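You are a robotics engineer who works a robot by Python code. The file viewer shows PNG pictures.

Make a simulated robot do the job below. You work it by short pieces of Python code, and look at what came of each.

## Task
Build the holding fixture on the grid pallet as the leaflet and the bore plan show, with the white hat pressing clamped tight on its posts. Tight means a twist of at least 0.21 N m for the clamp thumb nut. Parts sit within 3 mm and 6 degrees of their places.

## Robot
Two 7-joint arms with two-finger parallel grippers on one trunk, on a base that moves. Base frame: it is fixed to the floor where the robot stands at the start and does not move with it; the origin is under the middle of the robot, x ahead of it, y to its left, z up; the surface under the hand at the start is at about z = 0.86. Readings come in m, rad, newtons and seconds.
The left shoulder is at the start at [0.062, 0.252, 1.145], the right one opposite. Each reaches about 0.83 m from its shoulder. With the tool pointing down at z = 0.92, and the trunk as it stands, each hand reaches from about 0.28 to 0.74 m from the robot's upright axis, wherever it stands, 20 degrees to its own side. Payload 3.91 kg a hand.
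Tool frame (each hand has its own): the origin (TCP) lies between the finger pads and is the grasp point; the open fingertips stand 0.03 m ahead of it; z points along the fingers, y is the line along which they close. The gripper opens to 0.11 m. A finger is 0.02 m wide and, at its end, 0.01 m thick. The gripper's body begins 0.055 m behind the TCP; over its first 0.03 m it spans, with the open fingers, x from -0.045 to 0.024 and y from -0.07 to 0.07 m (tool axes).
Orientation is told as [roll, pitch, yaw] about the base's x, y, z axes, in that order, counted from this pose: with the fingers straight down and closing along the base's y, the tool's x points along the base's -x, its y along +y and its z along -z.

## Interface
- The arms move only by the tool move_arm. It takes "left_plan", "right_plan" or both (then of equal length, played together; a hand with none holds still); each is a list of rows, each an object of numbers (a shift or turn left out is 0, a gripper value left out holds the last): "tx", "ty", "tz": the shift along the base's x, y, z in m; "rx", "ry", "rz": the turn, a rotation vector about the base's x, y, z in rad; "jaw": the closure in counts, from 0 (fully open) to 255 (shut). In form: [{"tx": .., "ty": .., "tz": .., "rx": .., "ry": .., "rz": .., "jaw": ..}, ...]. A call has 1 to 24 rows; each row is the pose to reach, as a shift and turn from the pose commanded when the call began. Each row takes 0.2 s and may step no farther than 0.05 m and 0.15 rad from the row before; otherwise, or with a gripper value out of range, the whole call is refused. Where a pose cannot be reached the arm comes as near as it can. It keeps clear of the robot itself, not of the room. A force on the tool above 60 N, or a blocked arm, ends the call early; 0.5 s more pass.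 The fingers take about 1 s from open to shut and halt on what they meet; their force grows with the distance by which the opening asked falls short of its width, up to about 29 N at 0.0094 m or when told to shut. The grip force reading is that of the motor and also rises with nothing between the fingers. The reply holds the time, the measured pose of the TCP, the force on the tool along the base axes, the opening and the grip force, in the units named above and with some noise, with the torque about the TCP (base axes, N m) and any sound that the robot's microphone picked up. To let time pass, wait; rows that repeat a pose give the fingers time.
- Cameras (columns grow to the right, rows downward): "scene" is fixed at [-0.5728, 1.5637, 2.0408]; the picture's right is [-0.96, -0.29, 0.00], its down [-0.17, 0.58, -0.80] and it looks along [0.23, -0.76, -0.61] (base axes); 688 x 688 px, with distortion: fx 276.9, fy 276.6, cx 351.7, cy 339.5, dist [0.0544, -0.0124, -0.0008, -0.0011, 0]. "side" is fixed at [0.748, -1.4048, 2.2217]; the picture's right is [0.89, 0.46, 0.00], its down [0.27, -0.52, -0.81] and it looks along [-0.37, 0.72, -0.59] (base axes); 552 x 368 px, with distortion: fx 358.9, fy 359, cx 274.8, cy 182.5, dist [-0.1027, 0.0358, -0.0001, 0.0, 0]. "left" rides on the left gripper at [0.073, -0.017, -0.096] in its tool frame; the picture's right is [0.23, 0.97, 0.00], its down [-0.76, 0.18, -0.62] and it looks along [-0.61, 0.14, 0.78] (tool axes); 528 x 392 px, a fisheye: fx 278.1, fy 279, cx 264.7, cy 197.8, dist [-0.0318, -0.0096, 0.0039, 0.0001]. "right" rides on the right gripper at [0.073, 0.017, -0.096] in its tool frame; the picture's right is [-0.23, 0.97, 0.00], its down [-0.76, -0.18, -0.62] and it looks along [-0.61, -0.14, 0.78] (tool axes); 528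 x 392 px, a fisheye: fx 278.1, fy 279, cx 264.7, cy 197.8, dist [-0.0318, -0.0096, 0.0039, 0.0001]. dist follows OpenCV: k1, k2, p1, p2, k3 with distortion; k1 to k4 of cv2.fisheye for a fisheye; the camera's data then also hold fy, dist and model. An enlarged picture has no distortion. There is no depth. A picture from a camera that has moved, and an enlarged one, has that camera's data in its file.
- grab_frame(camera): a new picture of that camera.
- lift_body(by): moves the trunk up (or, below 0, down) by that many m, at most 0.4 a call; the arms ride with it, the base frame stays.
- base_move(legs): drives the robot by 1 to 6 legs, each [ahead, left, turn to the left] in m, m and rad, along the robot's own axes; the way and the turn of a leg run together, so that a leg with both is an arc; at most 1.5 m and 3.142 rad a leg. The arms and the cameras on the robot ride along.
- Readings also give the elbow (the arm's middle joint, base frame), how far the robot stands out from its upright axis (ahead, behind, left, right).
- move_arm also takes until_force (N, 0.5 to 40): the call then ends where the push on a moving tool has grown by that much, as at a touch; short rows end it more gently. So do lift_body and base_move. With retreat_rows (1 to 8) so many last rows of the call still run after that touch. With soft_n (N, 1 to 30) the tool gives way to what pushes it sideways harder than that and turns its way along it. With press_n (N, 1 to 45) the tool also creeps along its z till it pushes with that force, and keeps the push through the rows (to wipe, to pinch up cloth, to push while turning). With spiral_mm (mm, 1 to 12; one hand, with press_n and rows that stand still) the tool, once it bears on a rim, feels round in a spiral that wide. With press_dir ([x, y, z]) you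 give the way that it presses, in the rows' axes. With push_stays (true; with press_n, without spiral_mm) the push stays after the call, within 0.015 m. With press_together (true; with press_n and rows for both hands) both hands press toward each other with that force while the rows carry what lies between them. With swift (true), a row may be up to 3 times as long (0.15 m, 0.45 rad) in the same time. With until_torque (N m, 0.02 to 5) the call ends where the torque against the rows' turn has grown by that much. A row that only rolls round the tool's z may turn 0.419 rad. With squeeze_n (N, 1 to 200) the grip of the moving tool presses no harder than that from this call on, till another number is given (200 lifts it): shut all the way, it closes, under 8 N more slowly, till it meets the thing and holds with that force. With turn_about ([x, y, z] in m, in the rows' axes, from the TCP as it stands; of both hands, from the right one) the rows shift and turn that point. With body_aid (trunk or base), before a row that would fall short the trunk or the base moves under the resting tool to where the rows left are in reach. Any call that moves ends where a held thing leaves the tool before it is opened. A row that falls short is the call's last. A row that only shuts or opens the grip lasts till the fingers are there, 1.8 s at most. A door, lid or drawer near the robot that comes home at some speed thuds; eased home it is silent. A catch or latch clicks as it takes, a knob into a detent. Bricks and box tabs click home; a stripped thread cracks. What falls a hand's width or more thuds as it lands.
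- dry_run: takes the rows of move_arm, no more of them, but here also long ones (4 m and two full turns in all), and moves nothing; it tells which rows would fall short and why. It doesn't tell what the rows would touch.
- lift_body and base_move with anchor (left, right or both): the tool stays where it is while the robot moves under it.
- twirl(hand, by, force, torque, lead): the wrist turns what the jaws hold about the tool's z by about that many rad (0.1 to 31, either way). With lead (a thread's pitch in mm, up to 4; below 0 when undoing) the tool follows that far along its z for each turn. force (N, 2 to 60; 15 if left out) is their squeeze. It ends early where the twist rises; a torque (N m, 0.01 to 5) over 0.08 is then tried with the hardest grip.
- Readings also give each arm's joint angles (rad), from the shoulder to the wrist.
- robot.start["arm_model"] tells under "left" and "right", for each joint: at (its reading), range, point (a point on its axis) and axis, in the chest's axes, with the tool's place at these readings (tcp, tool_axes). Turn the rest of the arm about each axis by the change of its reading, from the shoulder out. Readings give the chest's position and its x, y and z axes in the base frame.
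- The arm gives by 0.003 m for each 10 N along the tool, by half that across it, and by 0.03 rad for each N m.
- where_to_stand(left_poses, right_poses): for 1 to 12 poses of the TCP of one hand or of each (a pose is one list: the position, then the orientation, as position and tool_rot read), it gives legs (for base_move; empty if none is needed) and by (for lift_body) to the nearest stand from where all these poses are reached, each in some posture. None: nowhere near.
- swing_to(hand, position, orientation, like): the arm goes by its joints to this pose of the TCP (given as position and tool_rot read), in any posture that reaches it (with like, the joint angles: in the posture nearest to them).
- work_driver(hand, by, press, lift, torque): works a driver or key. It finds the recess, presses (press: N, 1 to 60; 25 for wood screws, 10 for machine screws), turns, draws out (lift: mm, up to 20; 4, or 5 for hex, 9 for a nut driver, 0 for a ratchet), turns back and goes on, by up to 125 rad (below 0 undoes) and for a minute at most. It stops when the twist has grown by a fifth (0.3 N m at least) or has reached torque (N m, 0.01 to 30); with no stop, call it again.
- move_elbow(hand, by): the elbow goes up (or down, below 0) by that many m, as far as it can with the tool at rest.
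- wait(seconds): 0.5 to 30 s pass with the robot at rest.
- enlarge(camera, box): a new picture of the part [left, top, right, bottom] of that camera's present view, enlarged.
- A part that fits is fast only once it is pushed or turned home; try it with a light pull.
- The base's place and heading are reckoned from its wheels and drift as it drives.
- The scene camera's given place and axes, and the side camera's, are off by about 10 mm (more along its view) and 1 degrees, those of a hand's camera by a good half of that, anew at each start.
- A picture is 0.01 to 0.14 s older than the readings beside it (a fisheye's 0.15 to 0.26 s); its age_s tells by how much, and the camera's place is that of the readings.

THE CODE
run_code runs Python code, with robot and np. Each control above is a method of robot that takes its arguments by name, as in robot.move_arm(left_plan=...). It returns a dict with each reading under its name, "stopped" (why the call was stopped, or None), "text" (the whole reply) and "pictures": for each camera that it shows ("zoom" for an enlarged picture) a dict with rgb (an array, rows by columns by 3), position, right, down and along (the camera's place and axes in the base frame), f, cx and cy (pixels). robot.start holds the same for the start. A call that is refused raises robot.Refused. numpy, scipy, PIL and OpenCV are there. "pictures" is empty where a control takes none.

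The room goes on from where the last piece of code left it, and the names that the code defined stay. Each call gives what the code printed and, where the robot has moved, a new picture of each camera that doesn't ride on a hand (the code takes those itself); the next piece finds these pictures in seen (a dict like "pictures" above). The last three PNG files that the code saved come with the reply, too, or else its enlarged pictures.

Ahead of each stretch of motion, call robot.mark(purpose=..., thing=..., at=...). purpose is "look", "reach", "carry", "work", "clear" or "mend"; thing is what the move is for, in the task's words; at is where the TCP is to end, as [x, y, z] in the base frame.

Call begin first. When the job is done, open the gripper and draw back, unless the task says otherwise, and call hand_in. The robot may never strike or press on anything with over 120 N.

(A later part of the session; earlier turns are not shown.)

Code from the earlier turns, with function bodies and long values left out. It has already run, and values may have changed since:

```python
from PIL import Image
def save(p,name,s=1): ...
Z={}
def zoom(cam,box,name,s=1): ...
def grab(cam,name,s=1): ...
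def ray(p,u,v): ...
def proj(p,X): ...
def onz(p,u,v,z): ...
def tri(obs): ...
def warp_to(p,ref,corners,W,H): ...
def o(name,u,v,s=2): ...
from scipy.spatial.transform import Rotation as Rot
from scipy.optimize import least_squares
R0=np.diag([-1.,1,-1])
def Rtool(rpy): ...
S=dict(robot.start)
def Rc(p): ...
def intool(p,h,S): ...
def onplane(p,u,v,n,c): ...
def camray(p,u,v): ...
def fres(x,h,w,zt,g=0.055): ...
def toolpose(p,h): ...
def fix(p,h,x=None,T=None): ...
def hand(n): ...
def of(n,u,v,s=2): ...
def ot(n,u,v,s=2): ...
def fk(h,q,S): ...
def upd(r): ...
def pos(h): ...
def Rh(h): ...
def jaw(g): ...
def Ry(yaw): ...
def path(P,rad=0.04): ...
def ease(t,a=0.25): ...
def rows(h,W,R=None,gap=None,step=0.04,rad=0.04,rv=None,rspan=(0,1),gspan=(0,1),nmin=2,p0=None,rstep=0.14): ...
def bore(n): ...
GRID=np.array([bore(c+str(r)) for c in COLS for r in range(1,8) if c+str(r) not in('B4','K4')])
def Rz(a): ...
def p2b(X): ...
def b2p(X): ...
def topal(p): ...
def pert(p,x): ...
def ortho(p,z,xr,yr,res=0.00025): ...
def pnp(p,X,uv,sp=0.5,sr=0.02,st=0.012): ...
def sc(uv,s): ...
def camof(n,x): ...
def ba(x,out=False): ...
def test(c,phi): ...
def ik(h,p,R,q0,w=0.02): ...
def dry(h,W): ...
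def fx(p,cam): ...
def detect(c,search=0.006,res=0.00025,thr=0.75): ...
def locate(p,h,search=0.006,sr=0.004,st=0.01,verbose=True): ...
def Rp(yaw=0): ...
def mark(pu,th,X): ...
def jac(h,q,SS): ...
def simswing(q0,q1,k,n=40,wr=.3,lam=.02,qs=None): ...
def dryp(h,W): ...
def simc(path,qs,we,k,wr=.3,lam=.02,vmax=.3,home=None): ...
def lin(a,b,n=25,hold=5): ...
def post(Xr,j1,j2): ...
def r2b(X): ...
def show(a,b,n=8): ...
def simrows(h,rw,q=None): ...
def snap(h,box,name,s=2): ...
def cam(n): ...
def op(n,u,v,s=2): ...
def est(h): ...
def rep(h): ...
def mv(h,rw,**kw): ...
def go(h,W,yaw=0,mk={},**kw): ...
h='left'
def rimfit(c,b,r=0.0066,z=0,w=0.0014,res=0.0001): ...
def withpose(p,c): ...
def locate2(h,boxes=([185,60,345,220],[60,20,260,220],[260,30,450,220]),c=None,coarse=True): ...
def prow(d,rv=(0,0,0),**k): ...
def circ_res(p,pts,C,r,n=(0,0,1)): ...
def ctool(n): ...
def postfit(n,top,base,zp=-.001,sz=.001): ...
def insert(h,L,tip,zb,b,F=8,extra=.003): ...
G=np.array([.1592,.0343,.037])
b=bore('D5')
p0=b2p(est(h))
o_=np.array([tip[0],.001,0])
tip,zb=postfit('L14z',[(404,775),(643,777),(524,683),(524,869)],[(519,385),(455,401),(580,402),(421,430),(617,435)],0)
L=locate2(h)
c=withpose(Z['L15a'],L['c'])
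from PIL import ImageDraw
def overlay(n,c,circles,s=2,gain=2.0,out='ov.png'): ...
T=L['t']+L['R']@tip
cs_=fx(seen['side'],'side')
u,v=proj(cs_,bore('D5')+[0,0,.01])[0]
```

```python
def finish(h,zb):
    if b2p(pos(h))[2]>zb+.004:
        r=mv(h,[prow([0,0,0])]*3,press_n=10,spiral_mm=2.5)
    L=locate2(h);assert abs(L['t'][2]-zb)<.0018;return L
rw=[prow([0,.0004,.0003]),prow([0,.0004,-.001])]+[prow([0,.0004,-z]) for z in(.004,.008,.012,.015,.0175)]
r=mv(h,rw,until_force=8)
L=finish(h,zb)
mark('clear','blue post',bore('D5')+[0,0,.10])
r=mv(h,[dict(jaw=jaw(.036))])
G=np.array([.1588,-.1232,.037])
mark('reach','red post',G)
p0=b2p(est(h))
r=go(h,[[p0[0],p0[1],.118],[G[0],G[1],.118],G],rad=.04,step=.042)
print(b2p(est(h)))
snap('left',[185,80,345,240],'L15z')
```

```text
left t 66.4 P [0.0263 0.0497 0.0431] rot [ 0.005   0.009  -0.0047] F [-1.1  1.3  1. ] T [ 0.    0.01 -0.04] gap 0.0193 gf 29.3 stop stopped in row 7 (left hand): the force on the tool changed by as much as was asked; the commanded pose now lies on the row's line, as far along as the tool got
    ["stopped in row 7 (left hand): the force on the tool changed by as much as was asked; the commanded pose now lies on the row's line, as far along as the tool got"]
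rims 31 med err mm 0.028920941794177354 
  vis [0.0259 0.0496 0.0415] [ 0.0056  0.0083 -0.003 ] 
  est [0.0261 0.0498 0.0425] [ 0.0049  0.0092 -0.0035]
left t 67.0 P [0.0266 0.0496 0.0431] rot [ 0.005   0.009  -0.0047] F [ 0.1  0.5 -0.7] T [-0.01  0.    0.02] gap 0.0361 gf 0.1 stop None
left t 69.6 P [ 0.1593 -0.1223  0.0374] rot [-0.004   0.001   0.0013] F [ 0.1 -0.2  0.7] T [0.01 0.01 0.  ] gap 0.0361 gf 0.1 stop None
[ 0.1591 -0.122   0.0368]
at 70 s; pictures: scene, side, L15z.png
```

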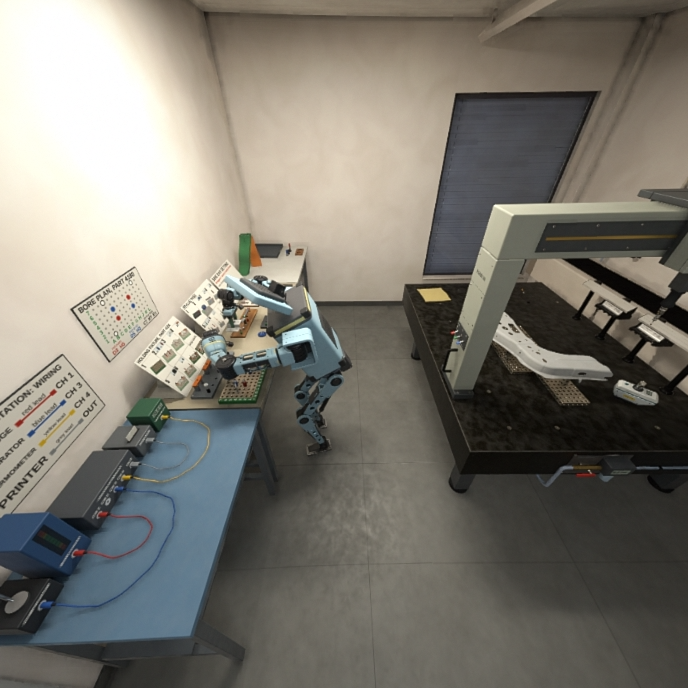

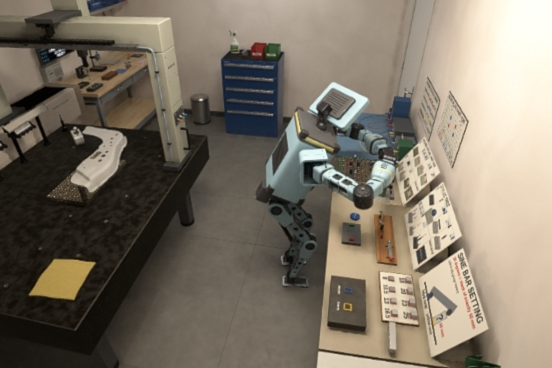

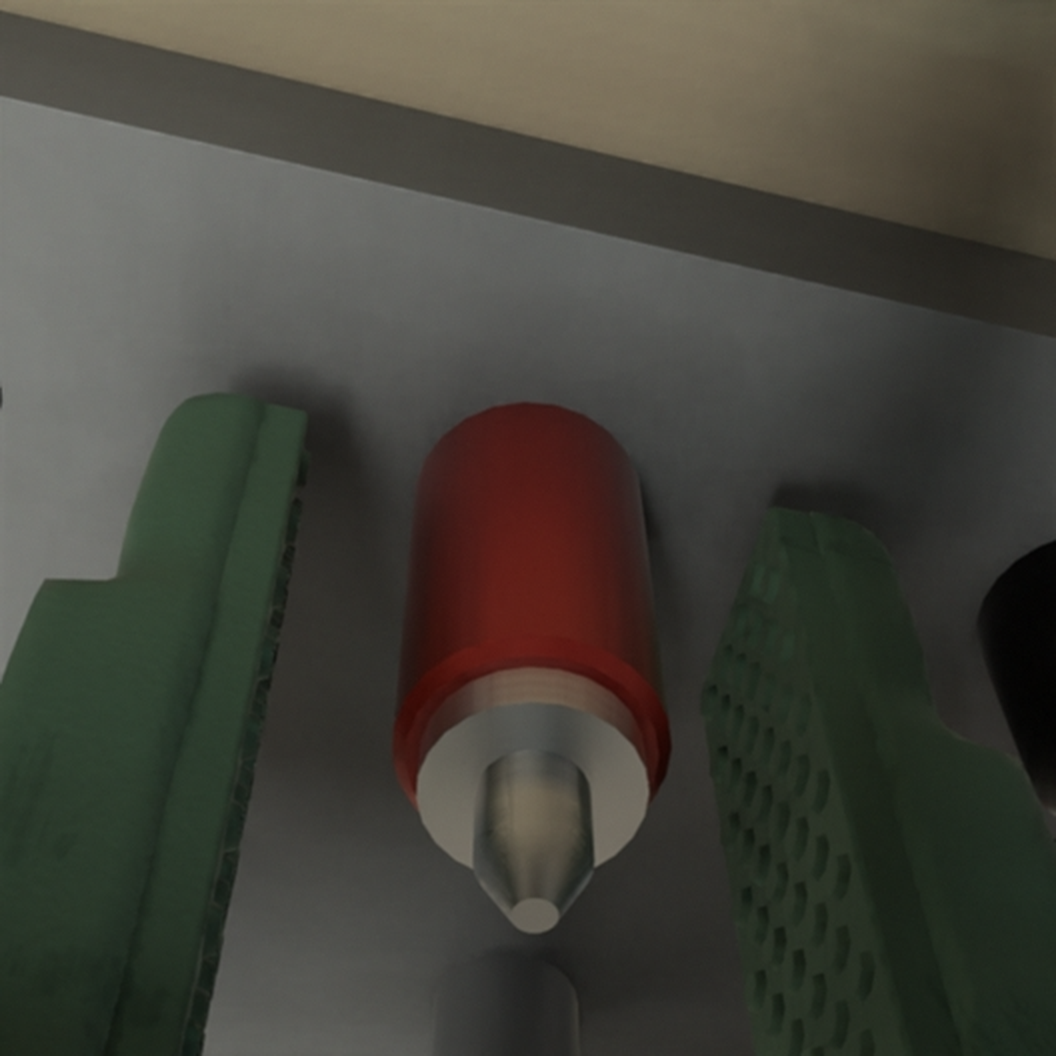

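```python
print(Z['L15z']['age_s'])
r=mv(h,[dict(jaw=255)])
assert .017<S['left_finger_gap']<.021
b=bore('H5')
mark('carry','red post',b+[0,0,.041])
p0=b2p(est(h));o_=np.array([.001,.001,0])
r=go(h,[[p0[0],p0[1],.115],[.10,-.10,.118],b+o_+[0.01,0,.112],b+o_+[0,0,.066]],rad=.035,step=.04)
L0_=locate2(h)
upd(robot.wait(seconds=.5));rep(h)
L=locate2(h)
snap('left',[185,80,345,240],'L16z')
snap('left',None,'L16')
```

```text
0.194
left t 70.2 P [ 0.1597 -0.1221  0.0373] rot [-0.004   0.001   0.0033] F [0.8 0.7 0.1] T [ 0.02 -0.03 -0.01] gap 0.0187 gf 28.8 stop None
left t 72.5 P [ 0.0253 -0.0489  0.0667] rot [ 0.006  -0.007   0.0013] F [-0.8 -0.3 -0.2] T [0. 0. 0.] gap 0.0187 gf 29.6 stop None
rims 39 med err mm 0.023230987282414628 
  vis [ 0.0247 -0.0499  0.0656] [ 0.0059 -0.0078  0.0021] 
  est [ 0.0246 -0.0486  0.0662] [ 0.0054 -0.0062  0.0022]
left t 73.0 P [ 0.0253 -0.049   0.0664] rot [ 0.006  -0.007   0.0013] F [ 0.4 -0.7 -0.1] T [0.01 0.03 0.01] gap 0.0187 gf 28.9 stop None
rims 38 med err mm 0.021851312379923826 
  vis [ 0.0249 -0.0499  0.0651] [ 0.0058 -0.0076  0.0023] 
  est [ 0.0246 -0.0487  0.0659] [ 0.0055 -0.006   0.0022]
at 73 s; pictures: scene, side, L16z.png, L16.png
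```

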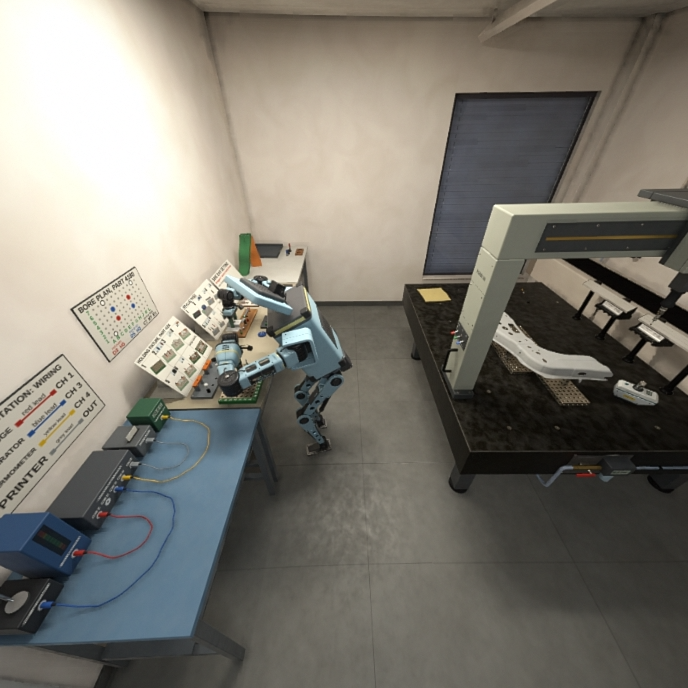

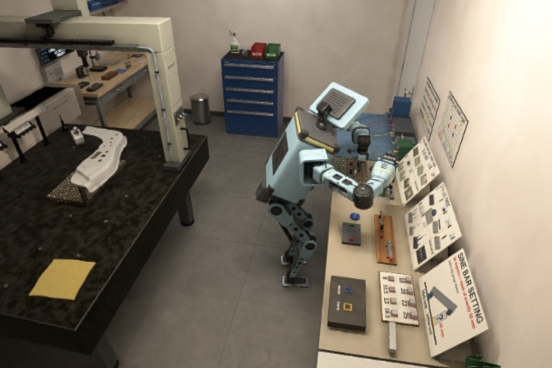

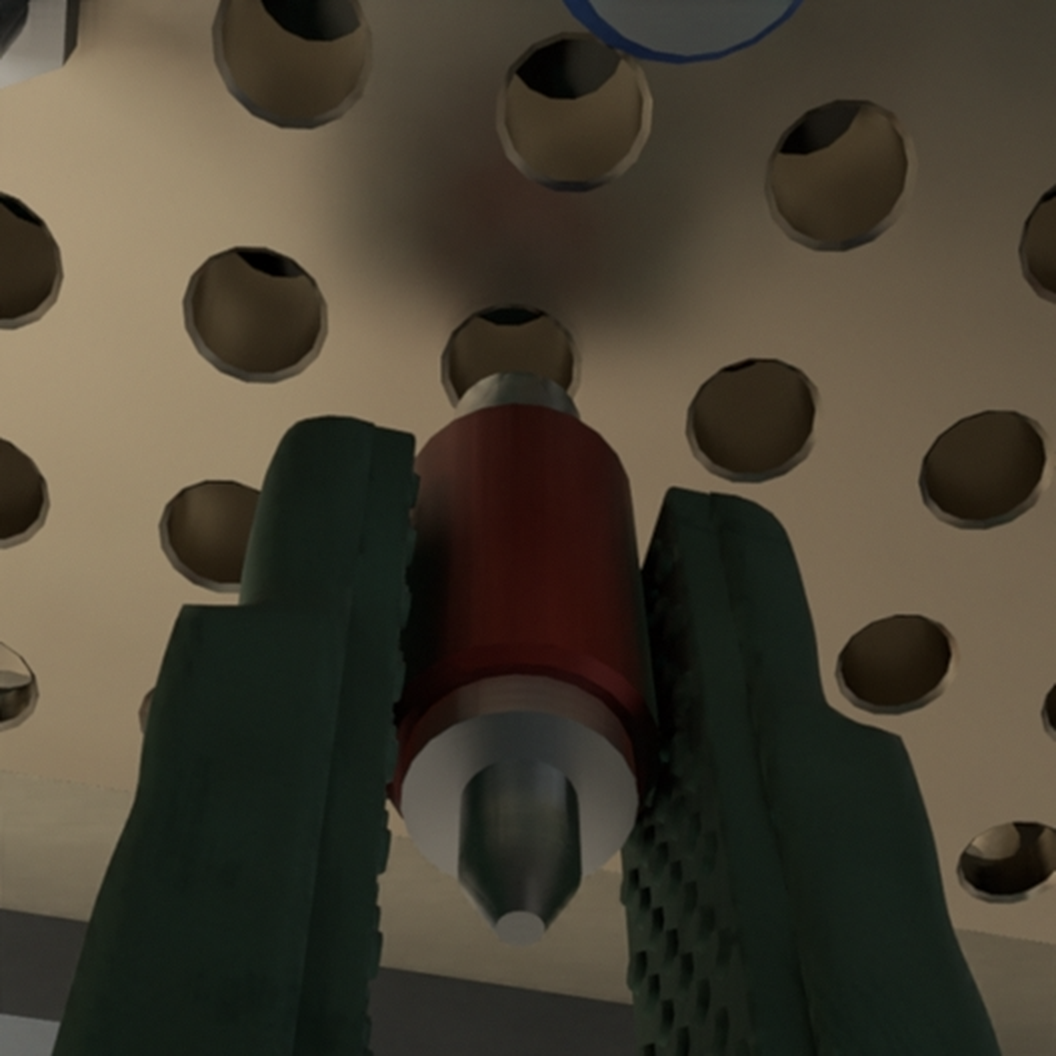

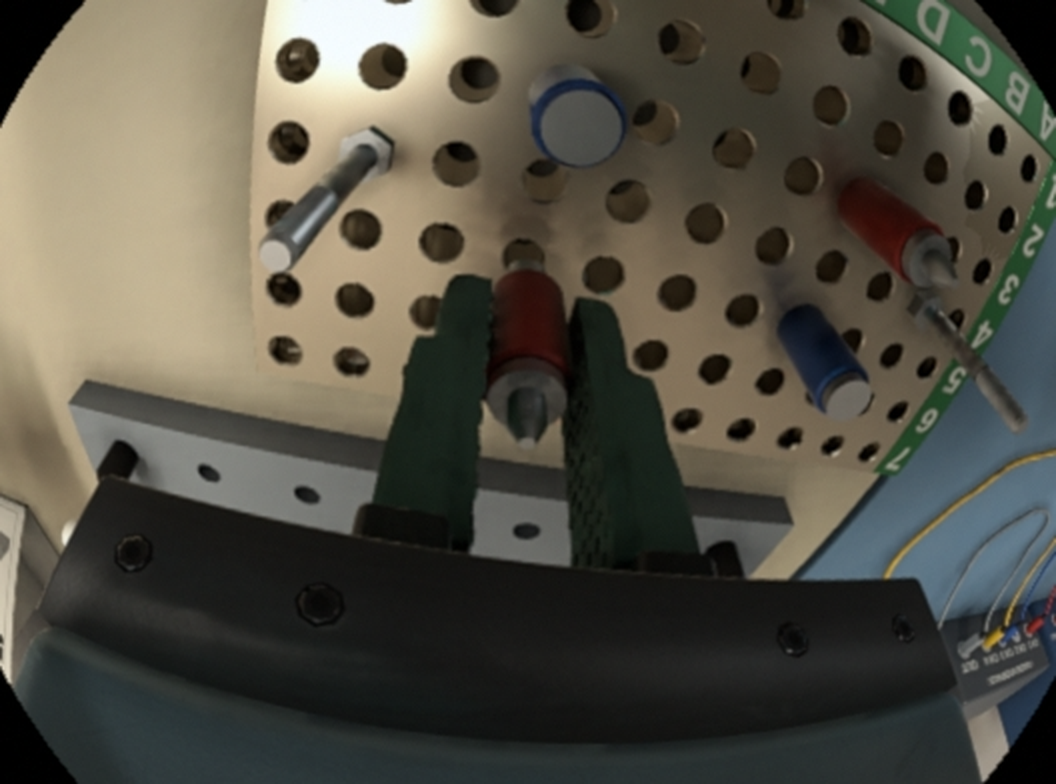

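```python
c=withpose(Z['L16'],L['c'])
print(onplane(c,*sc((849,399),2),[0,1,0],.05),onplane(c,*sc((927,262),2),[0,1,0],.05))
tip,zb=postfit('L16z',[(401,798),(638,800),(520,711)],[(519,404),(456,419),(580,421),(422,450),(615,452)],0.0005)
r=insert(h,L,tip,zb,bore('H5'),extra=.002)
L=finish(h,zb)
```

```text
[0.0248 0.05   0.039 ] [-0.0241  0.05    0.0386]
post in hand [-0.0006  0.0002 -0.0001 -0.0002  0.0001] [ 0.5  0.5 -0.   0.   0.6 -0.4 -0.5  0.1 -0.3  0.2 -0.6]
tip [ 0.0261 -0.0493  0.0112] corr [-0.0011 -0.0007]
left t 74.5 P [ 0.0235 -0.0494  0.0434] rot [ 0.006  -0.007   0.0013] F [-0.6  0.4  4.9] T [ 0.    0.04 -0.02] gap 0.0187 gf 28.5 stop None
rims 26 med err mm 0.026635625536048858 
  vis [ 0.0236 -0.0506  0.0409] [ 0.006  -0.01    0.0024] 
  est [ 0.0242 -0.0504  0.0421] [ 0.0055 -0.0074  0.0032]
at 75 s; pictures: scene, side, 304_zoom.png, 305_zoom.png, 306_zoom.png
```

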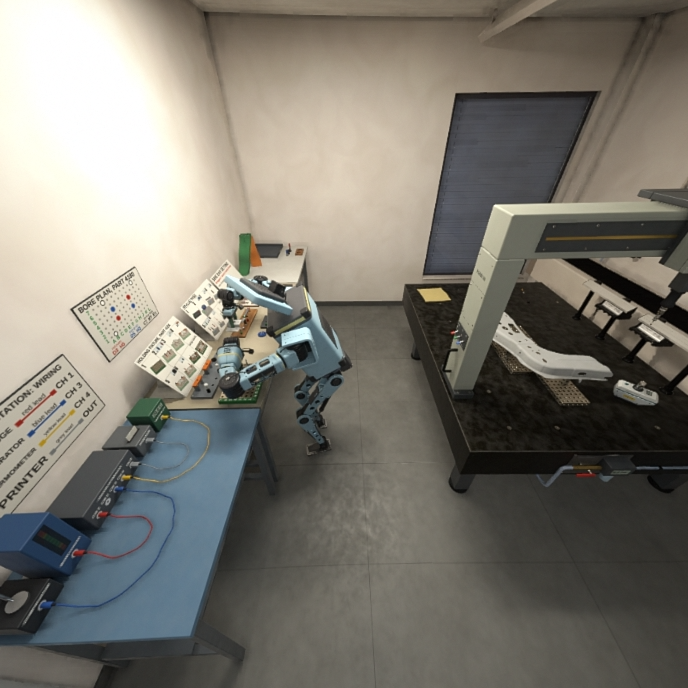

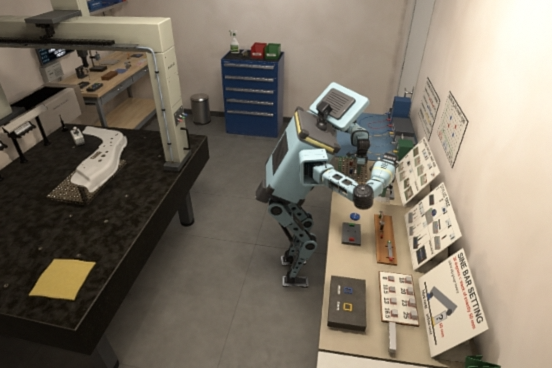

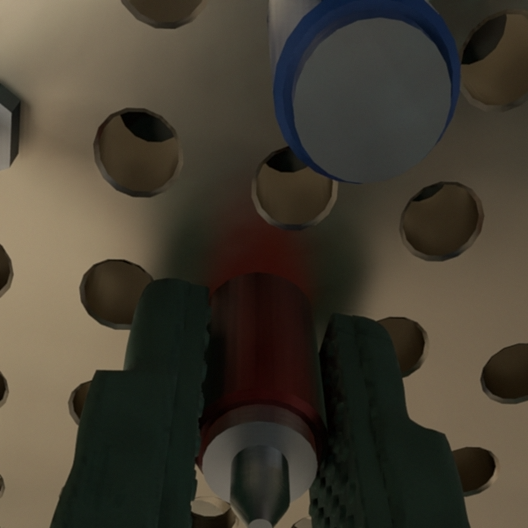

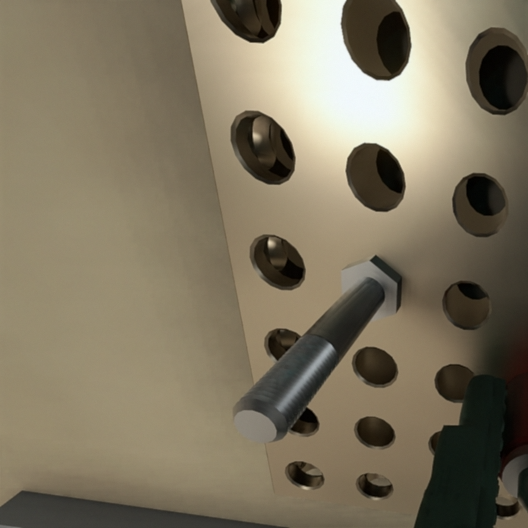

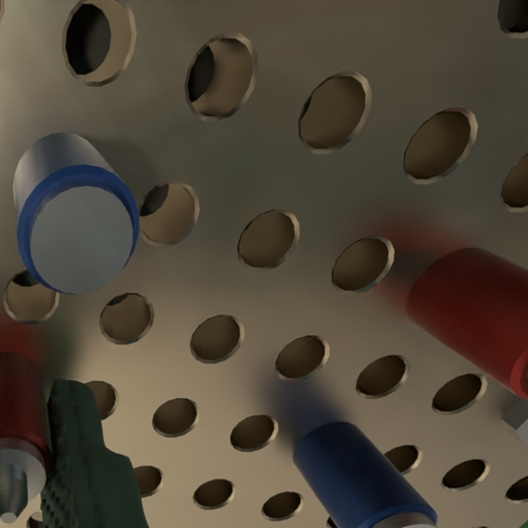

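```python
print('leaflet top',tri([(fx(Z['leafz'],'scene'),26,409),(fx(Z['s2'],'side'),430,36)]))
mark('clear','red post',bore('H5')+[0,0,.11])
r=mv('left',[dict(jaw=jaw(.036))])
p0=b2p(est('left'))
rl=rows('left',[p2b(w) for w in ([p0[0],p0[1],.13],[.205,.125,.14])],Rp(-np.pi/2),gap=.042,p0=p2b(p0),rspan=(.25,1),gspan=(.4,.8),rad=.03)
rr=rows('right',[p2b(w) for w in ([0,0,.14],[0,0,.106])],Rp(0),p0=est('right'),step=.045,rad=.05)
print(len(rl),len(rr))
n=len(rl)+3;rr=[prow([0,0,0])]*(n-len(rr))+rr;rl=rl+[rl[-1]]*3
print(robot.dry_run(left_plan=rl,right_plan=rr)['text'])
tl=simrows('left',rl);tr=simrows('right',rr)
def segd(a,b,c,d):
    t=np.linspace(0,1,20)[:,None];A=a+(b-a)*t;B=c+(d-c)*t;return np.linalg.norm(A[:,None]-B[None],axis=2).min()
for ql,qr in zip(tl,tr):
    _,pl,L_=fk('left',ql,S);_,pr,R_=fk('right',qr,S)
    print(b2p(pl).round(3),b2p(pr).round(3),round(min(segd(a,b,c_,d) for a,b in((L_[3],L_[5]),(L_[5],pl)) for c_,d in((R_[3],R_[5]),(R_[5],pr))),3))
print(tl[-1],tr[-1])
```

```text
leaflet top (array([0.4252, 0.1121, 0.2382]), [array([2.5, 0.9]), array([ 0.9, -0.5])])
left t 75.5 P [ 0.024  -0.0494  0.0433] rot [ 0.006  -0.007   0.0033] F [-0.6  0.1 -0.7] T [0.02 0.01 0.02] gap 0.0358 gf 0.1 stop None
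18 14
every row is in reach
[ 0.024 -0.049  0.046] [ 0.14  -0.394  0.148] 0.363
[ 0.024 -0.049  0.054] [ 0.14  -0.394  0.148] 0.363
[ 0.024 -0.049  0.068] [ 0.14  -0.394  0.148] 0.363
[ 0.024 -0.049  0.087] [ 0.14  -0.394  0.148] 0.363
[ 0.025 -0.049  0.11 ] [ 0.14  -0.394  0.148] 0.364
[ 0.035 -0.039  0.129] [ 0.14  -0.394  0.148] 0.37
[ 0.052 -0.023  0.133] [ 0.14  -0.394  0.148] 0.382
[ 0.069 -0.006  0.134] [ 0.138 -0.389  0.148] 0.389
[0.087 0.011 0.135] [ 0.132 -0.372  0.148] 0.385
[0.104 0.028 0.136] [ 0.122 -0.343  0.147] 0.372
[0.121 0.045 0.137] [ 0.108 -0.305  0.146] 0.35
[0.139 0.062 0.138] [ 0.094 -0.265  0.146] 0.33
[0.156 0.079 0.139] [ 0.08  -0.226  0.145] 0.314
[0.173 0.096 0.14 ] [ 0.066 -0.186  0.144] 0.301
[0.187 0.109 0.14 ] [ 0.052 -0.146  0.143] 0.289
[0.197 0.118 0.141] [ 0.037 -0.107  0.142] 0.273
[0.202 0.124 0.141] [ 0.023 -0.067  0.142] 0.25
[0.204 0.126 0.141] [ 0.01  -0.029  0.14 ] 0.223
[0.204 0.126 0.141] [ 0.    -0.003  0.13 ] 0.204
[0.204 0.126 0.141] [-0.    -0.001  0.112] 0.202
[0.204 0.126 0.141] [-0.    -0.001  0.106] 0.202
[ 2.0281  0.5057 -1.3681  1.2571  1.5114 -1.7676 -1.0297] [ 2.082  -0.1093 -1.5347  1.5767  1.6302 -1.6     1.8929]
at 76 s; pictures: scene, side
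```

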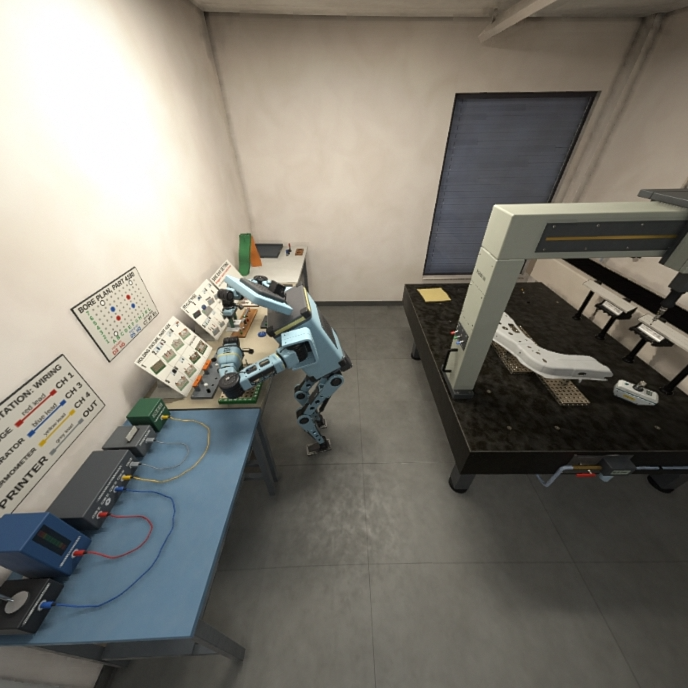

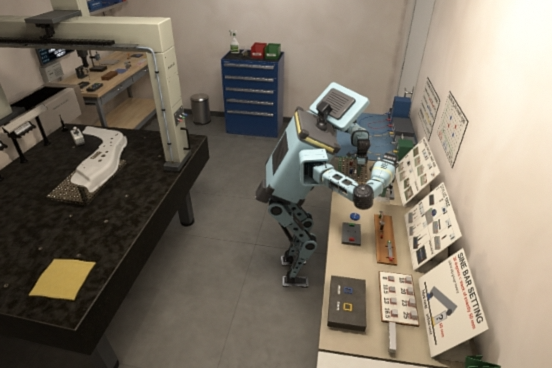

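```python
rl=rows('left',[p2b(w) for w in ([p0[0],p0[1],.13],[.205,.125,.14])],Rp(np.pi/2),gap=.042,p0=p2b(p0),rspan=(.25,1),gspan=(.4,.8),rad=.03)
rr=rows('right',[p2b(w) for w in ([0,0,.14],[0,0,.106])],Rp(0),p0=est('right'),step=.045,rad=.05)
n=len(rl)+1;rr=[prow([0,0,0])]*(n-len(rr))+rr;rl=rl+[rl[-1]]
t=robot.dry_run(left_plan=rl,right_plan=rr)['text'];print(t);assert t.startswith('every')
mark('carry','white hat pressing',[0,0,.08])
r=upd(robot.move_arm(left_plan=rl,right_plan=rr));rep('left');rep('right');print(S['left_joint angles'],S['right_joint angles'])
snap('right',None,'R6');snap('right',[115,40,415,260],'R6z');snap('left',None,'L17')
```

```text
every row is in reach
left t 79.6 P [0.2043 0.1244 0.1366] rot [-0.003   0.002   1.5713] F [-0.   0.2 -0.3] T [-0.02 -0.    0.  ] gap 0.0418 gf 0.1 stop None
right t 79.6 P [-0.0027  0.0009  0.1062] rot [ 0.      0.     -0.0037] F [ 0.   0.7 -2.9] T [-0.01  0.   -0.01] gap 0.0561 gf 28.8 stop None
[2.056, 0.511, -1.44, 1.255, 1.557, -1.719, 2.11] [2.07, -0.113, -1.529, 1.576, 1.621, -1.606, 1.899]
at 80 s; pictures: scene, side, R6.png, R6z.png, L17.png
```

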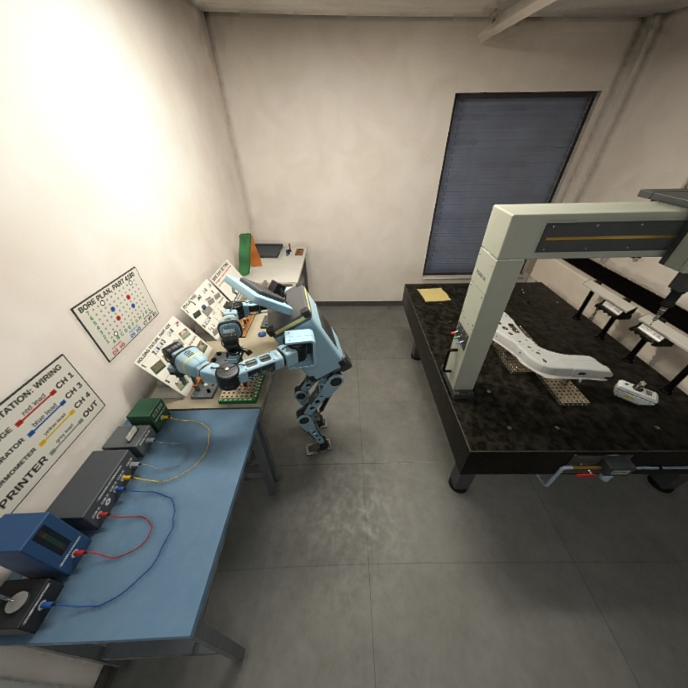

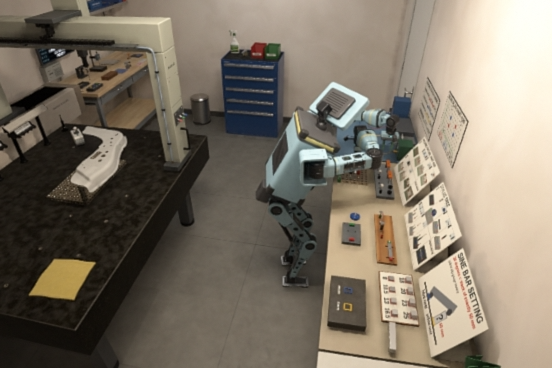

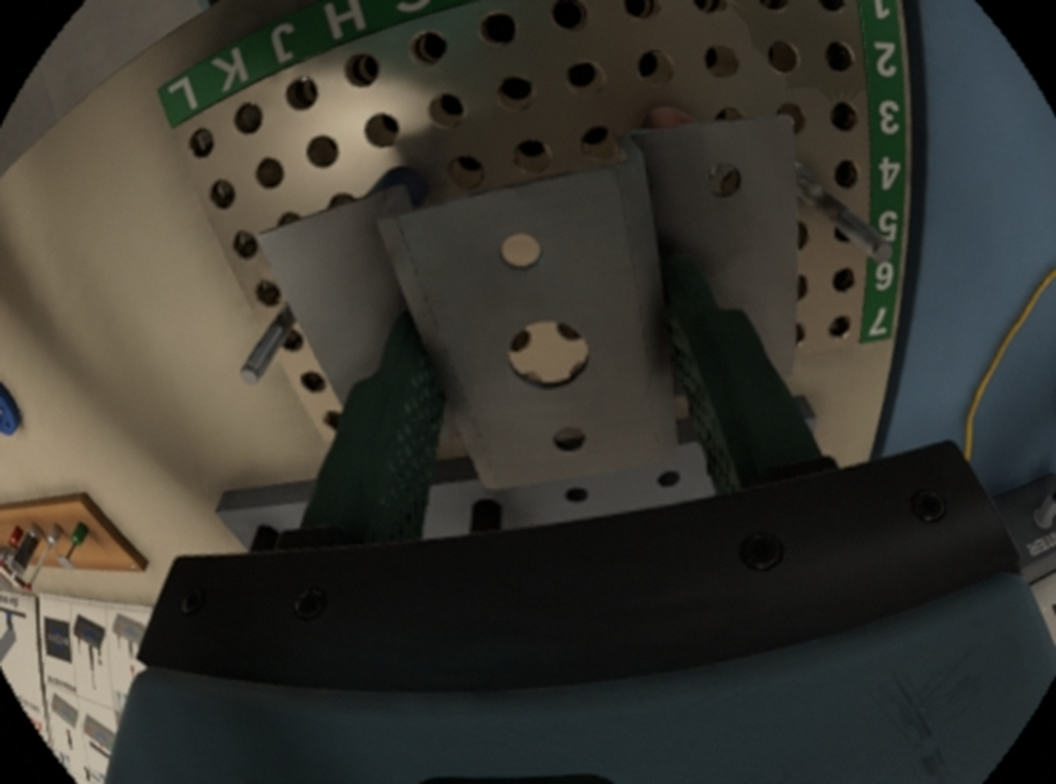

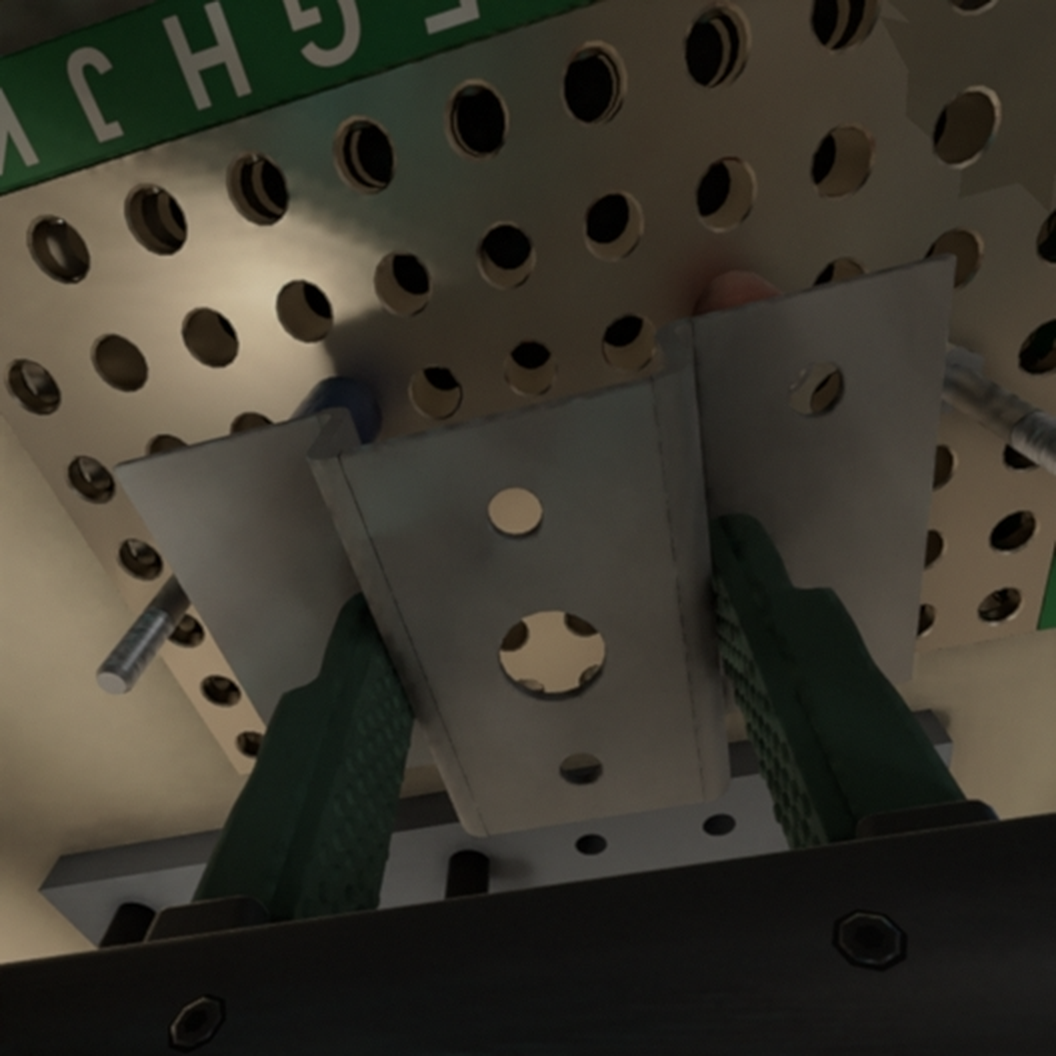

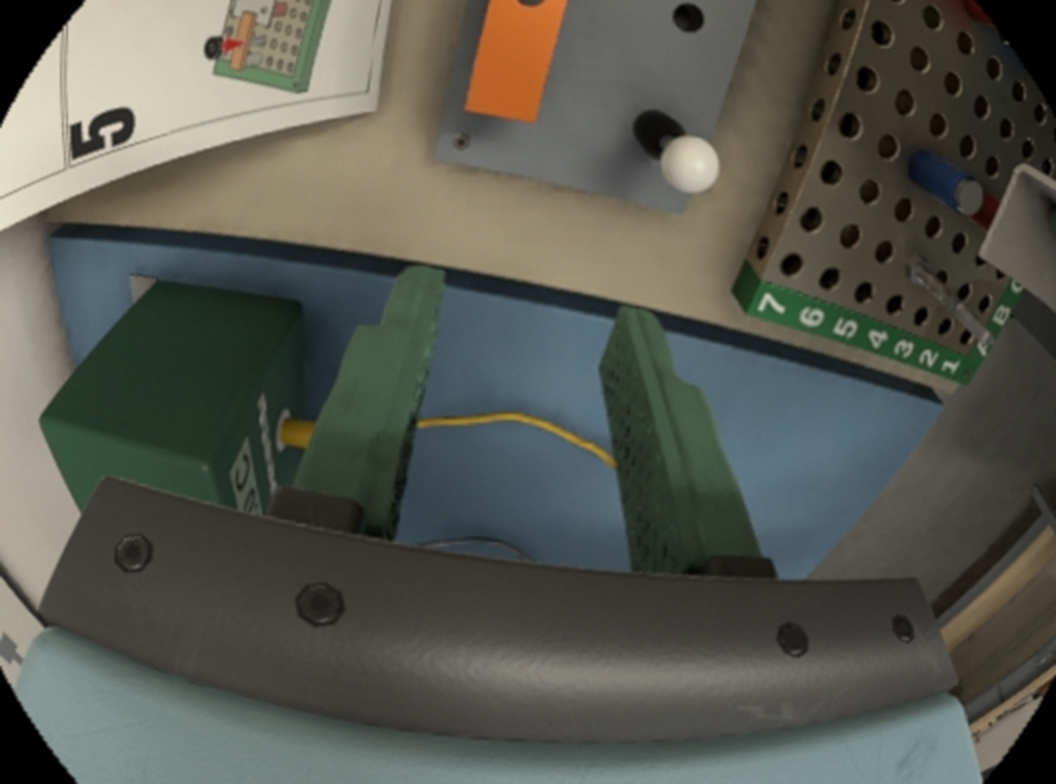

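```python
h='right'
L=locate2('right',boxes=([170,0,330,110],[80,30,220,200],[320,10,440,180]))
def hatmodel(m):
    a,b,hh,s_,w=m
    return dict(c1=[-a,-b,0],c2=[-a,b,0],c3=[a,b,0],h2=[-.025,.05,0],h1=[.025,-.05,0],m=[0,0,hh],s1=[-s_,0,hh],s2=[s_,0,hh],k1=[-a,-w,hh],k2=[-a,w,hh],k3=[a,-w,hh],k4=[a,w,hh])
HO={'R1z':dict(c1=(81,452),c2=(901,239),h1=(310.5,750),h2=(779,371.5),m=(520.5,636),s1=(484,480),s2=(550.5,768),k1=(322,419),k2=(609,345),k3=(453,851),k4=(679,808)),
    'R4z':dict(c1=(113,468),c2=(955,256),c3=(912,680),h2=(817.5,389),m=(553,657),s1=(515.5,514),s2=(581.5,769),k1=(341,455),k2=(652,379),k3=(487,835),k4=(704,802))}
def hatT(x): return R0@Rot.from_rotvec(x[:3]).as_matrix(),x[3:6]
def f(x):
    M=hatmodel(x[12:]);r=[]
    for i,n in enumerate(HO):
        R,t=hatT(x[6*i:6*i+6]);p=ctool(n)
        for k,uv in HO[n].items(): r+=list(proj(p,t+R@M[k])[0]-sc(uv,2))
    return r
s=least_squares(f,np.r_[0,0,0,0,0,.105,0,0,0,0,0,.036,.04,.07,.025,.024,.022],x_scale=.001);print(s.x,np.abs(s.fun).max())
Rhat,that=hatT(s.x[6:12]);HM=hatmodel(s.x[12:])
Rw=L['R']@Rhat;tw=L['t']+L['R']@that;print('pressing',tw,Rot.from_matrix(Rw).as_rotvec())
c=withpose(Z['R6z'],L['c'])
overlay('R6z',c,[(tw+Rw@HM['h2'],.0045,'red'),(tw+Rw@HM['m'],.009,'red'),(tw+Rw@HM['s1'],.004,'red'),(tw+Rw@HM['c1'],.001,'red'),(tw+Rw@HM['c2'],.001,'red')]+[(b,.0069,'lime') for b in GRID if b[0]<-.01])
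```

```text
rims 20 med err mm 0.02718406170364174 
  vis [-0.0027 -0.0009  0.1068] [ 0.0006  0.0007 -0.0021] 
  est [-0.0018  0.0002  0.1058] [ 0.0004  0.0003 -0.0046]
[-0.0024 -0.0164 -0.004  -0.0023 -0.0021  0.1045 -0.0019 -0.0115 -0.0009  0.0007 -0.0002  0.0354  0.0396  0.0698  0.0255  0.0258  0.0217] 0.5506662110464049
pressing [-0.0034 -0.0011  0.0714] [-0.0013 -0.0107 -0.0031]
at 80 s; pictures: ov.png
```

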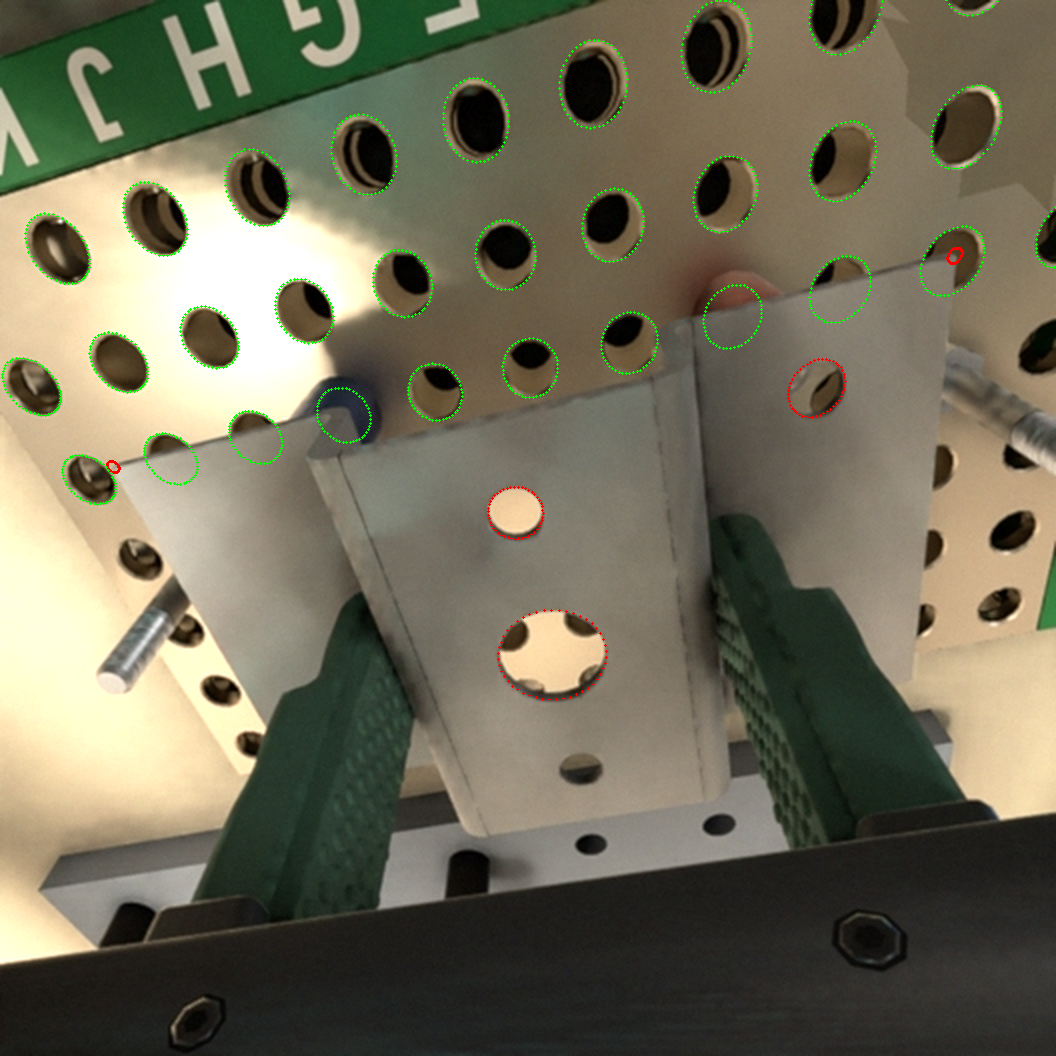

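```python
d=np.array([.0031,.0011]);zs=[.004,.008,.012,.016,.019,.022,.025,.028,.031]
rw=[prow([*(d*min(1,.45*(i+1))),-z],[0,0,.003*min(1,.45*(i+1))]) for i,z in enumerate(zs)]
r=mv('right',rw,until_force=9)
L=locate2('right',boxes=([170,0,330,110],[60,30,200,200],[340,10,460,180]))
snap('right',[115,40,415,260],'R7z');snap('left',[430,20,528,190],'L18z')
```

```text
right t 81.6 P [ 0.0016 -0.      0.0795] rot [-0.001   0.002   0.0033] F [-1.  -0.4  5.4] T [-0.13  0.08 -0.14] gap 0.0561 gf 28.7 stop None
rims 23 med err mm 0.03120046984904368 
  vis [0.0013 0.001  0.0784] [-0.0003  0.0002  0.0067] 
  est [0.002  0.0007 0.0788] [-0.0005  0.0011  0.0028]
at 82 s; pictures: scene, side, R7z.png, L18z.png
```

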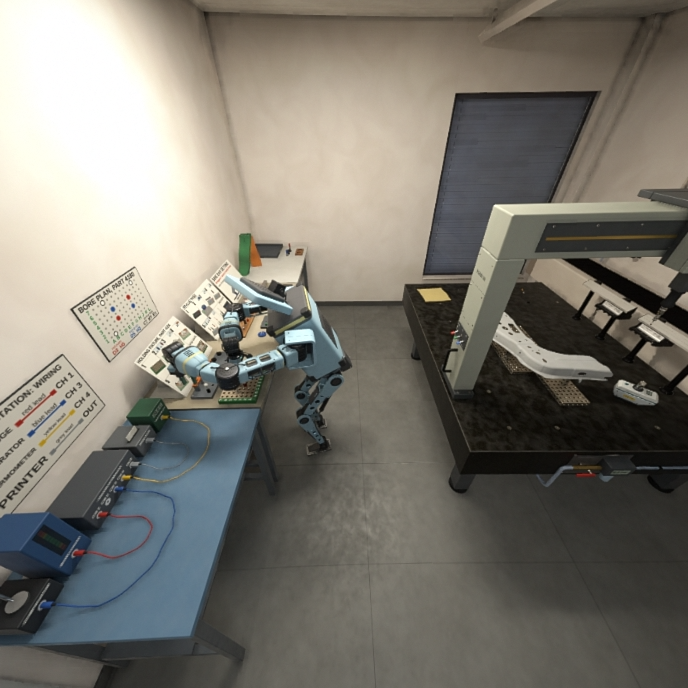

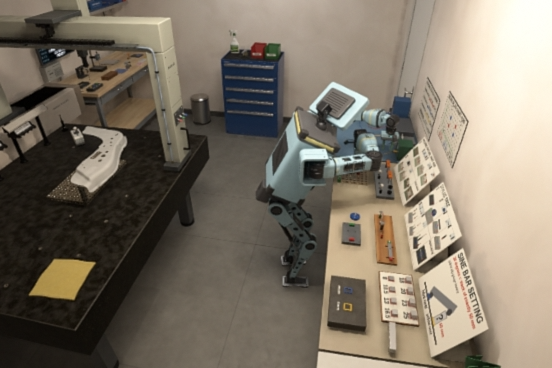

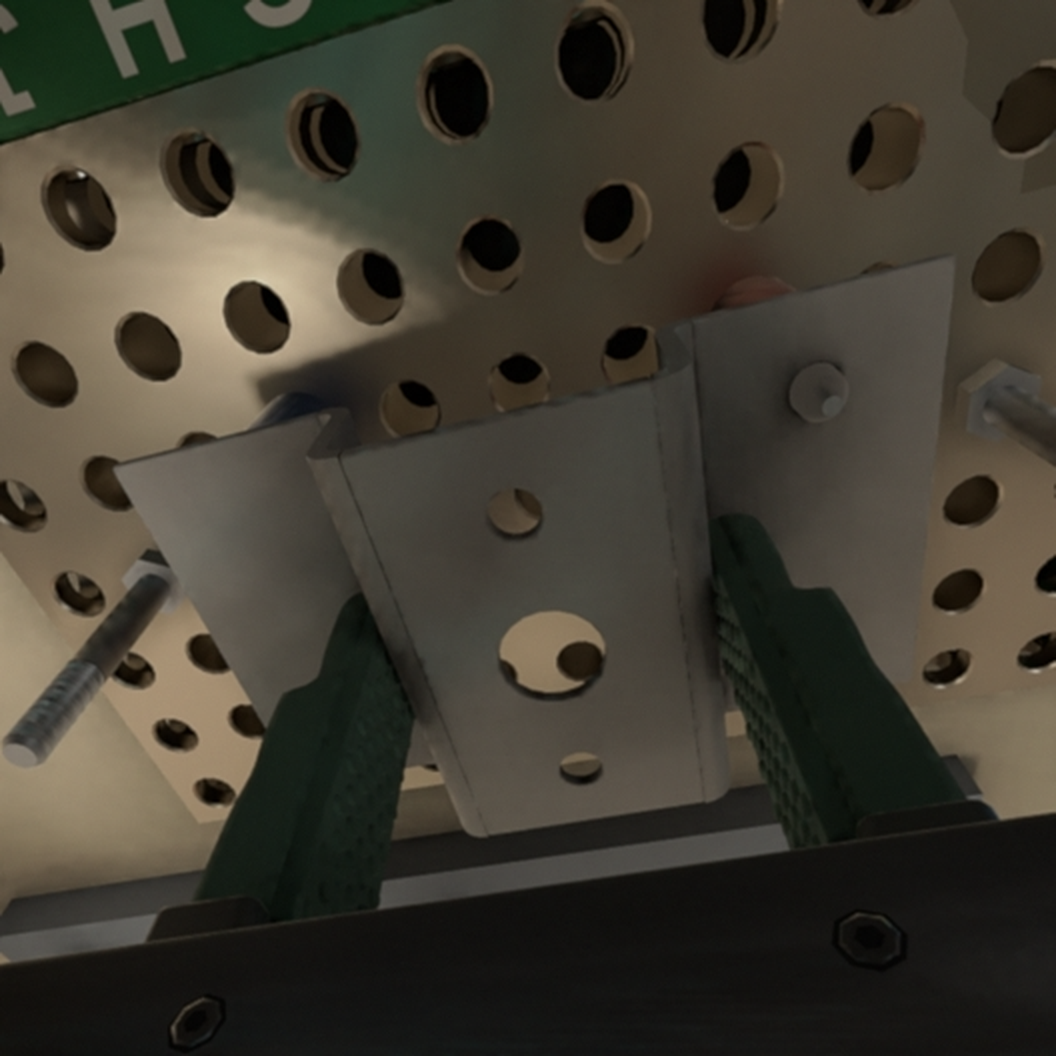

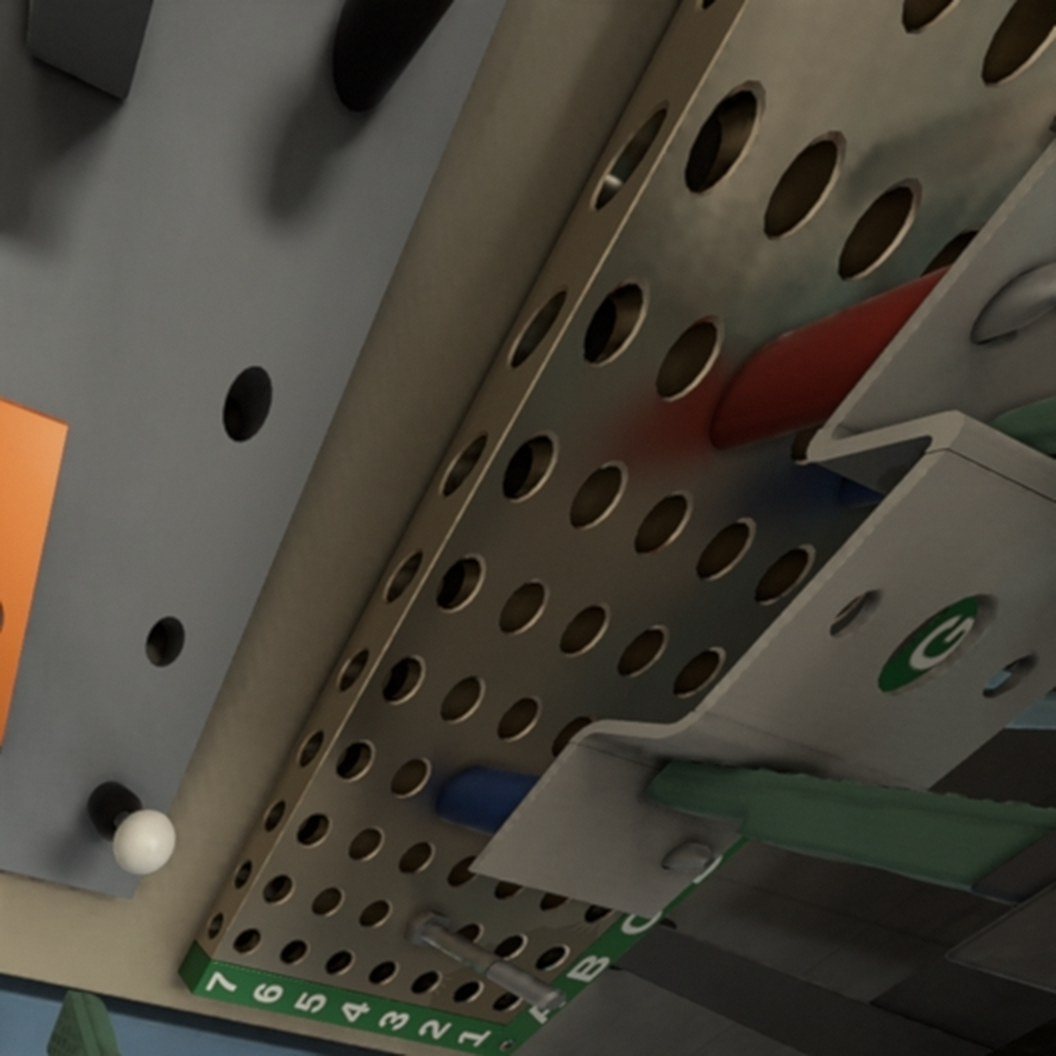

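```python
h='right'
mark('clear','white hat pressing',[0,0,.13])
r=mv(h,[prow([0,0,.002],jaw=jaw(.064)),prow([0,0,.003],jaw=jaw(.07))])
mark('reach','clamp',[.221,-.086,.062])
p0=b2p(est(h))
rw=rows(h,[p2b(w) for w in([p0[0],p0[1],.14],[.11,-.08,.14],[.221,-.088,.135],[.221,-.088,.112])],Rp(np.pi/2),gap=.042,p0=p2b(p0),rspan=(.2,.95),gspan=(.35,.8),rad=.03)
t=robot.dry_run(right_plan=rw)['text'];print(len(rw),t);assert t.startswith('every')
r=mv(h,rw)
snap('right',None,'R8');snap('right',[180,30,370,220],'R8z')
```

```text
right t 82.3 P [0.0023 0.002  0.078 ] rot [-0.001   0.002   0.0013] F [-0.2  0.3  0.7] T [-0.   -0.01  0.02] gap 0.07 gf 0.1 stop None
17 every row is in reach
right t 86.1 P [ 0.2199 -0.0881  0.1125] rot [ 0.005  -0.005   1.5693] F [ 0.8 -0.8  0. ] T [0.02 0.02 0.02] gap 0.0433 gf 0.0 stop None
at 86 s; pictures: scene, side, R8.png, R8z.png
```

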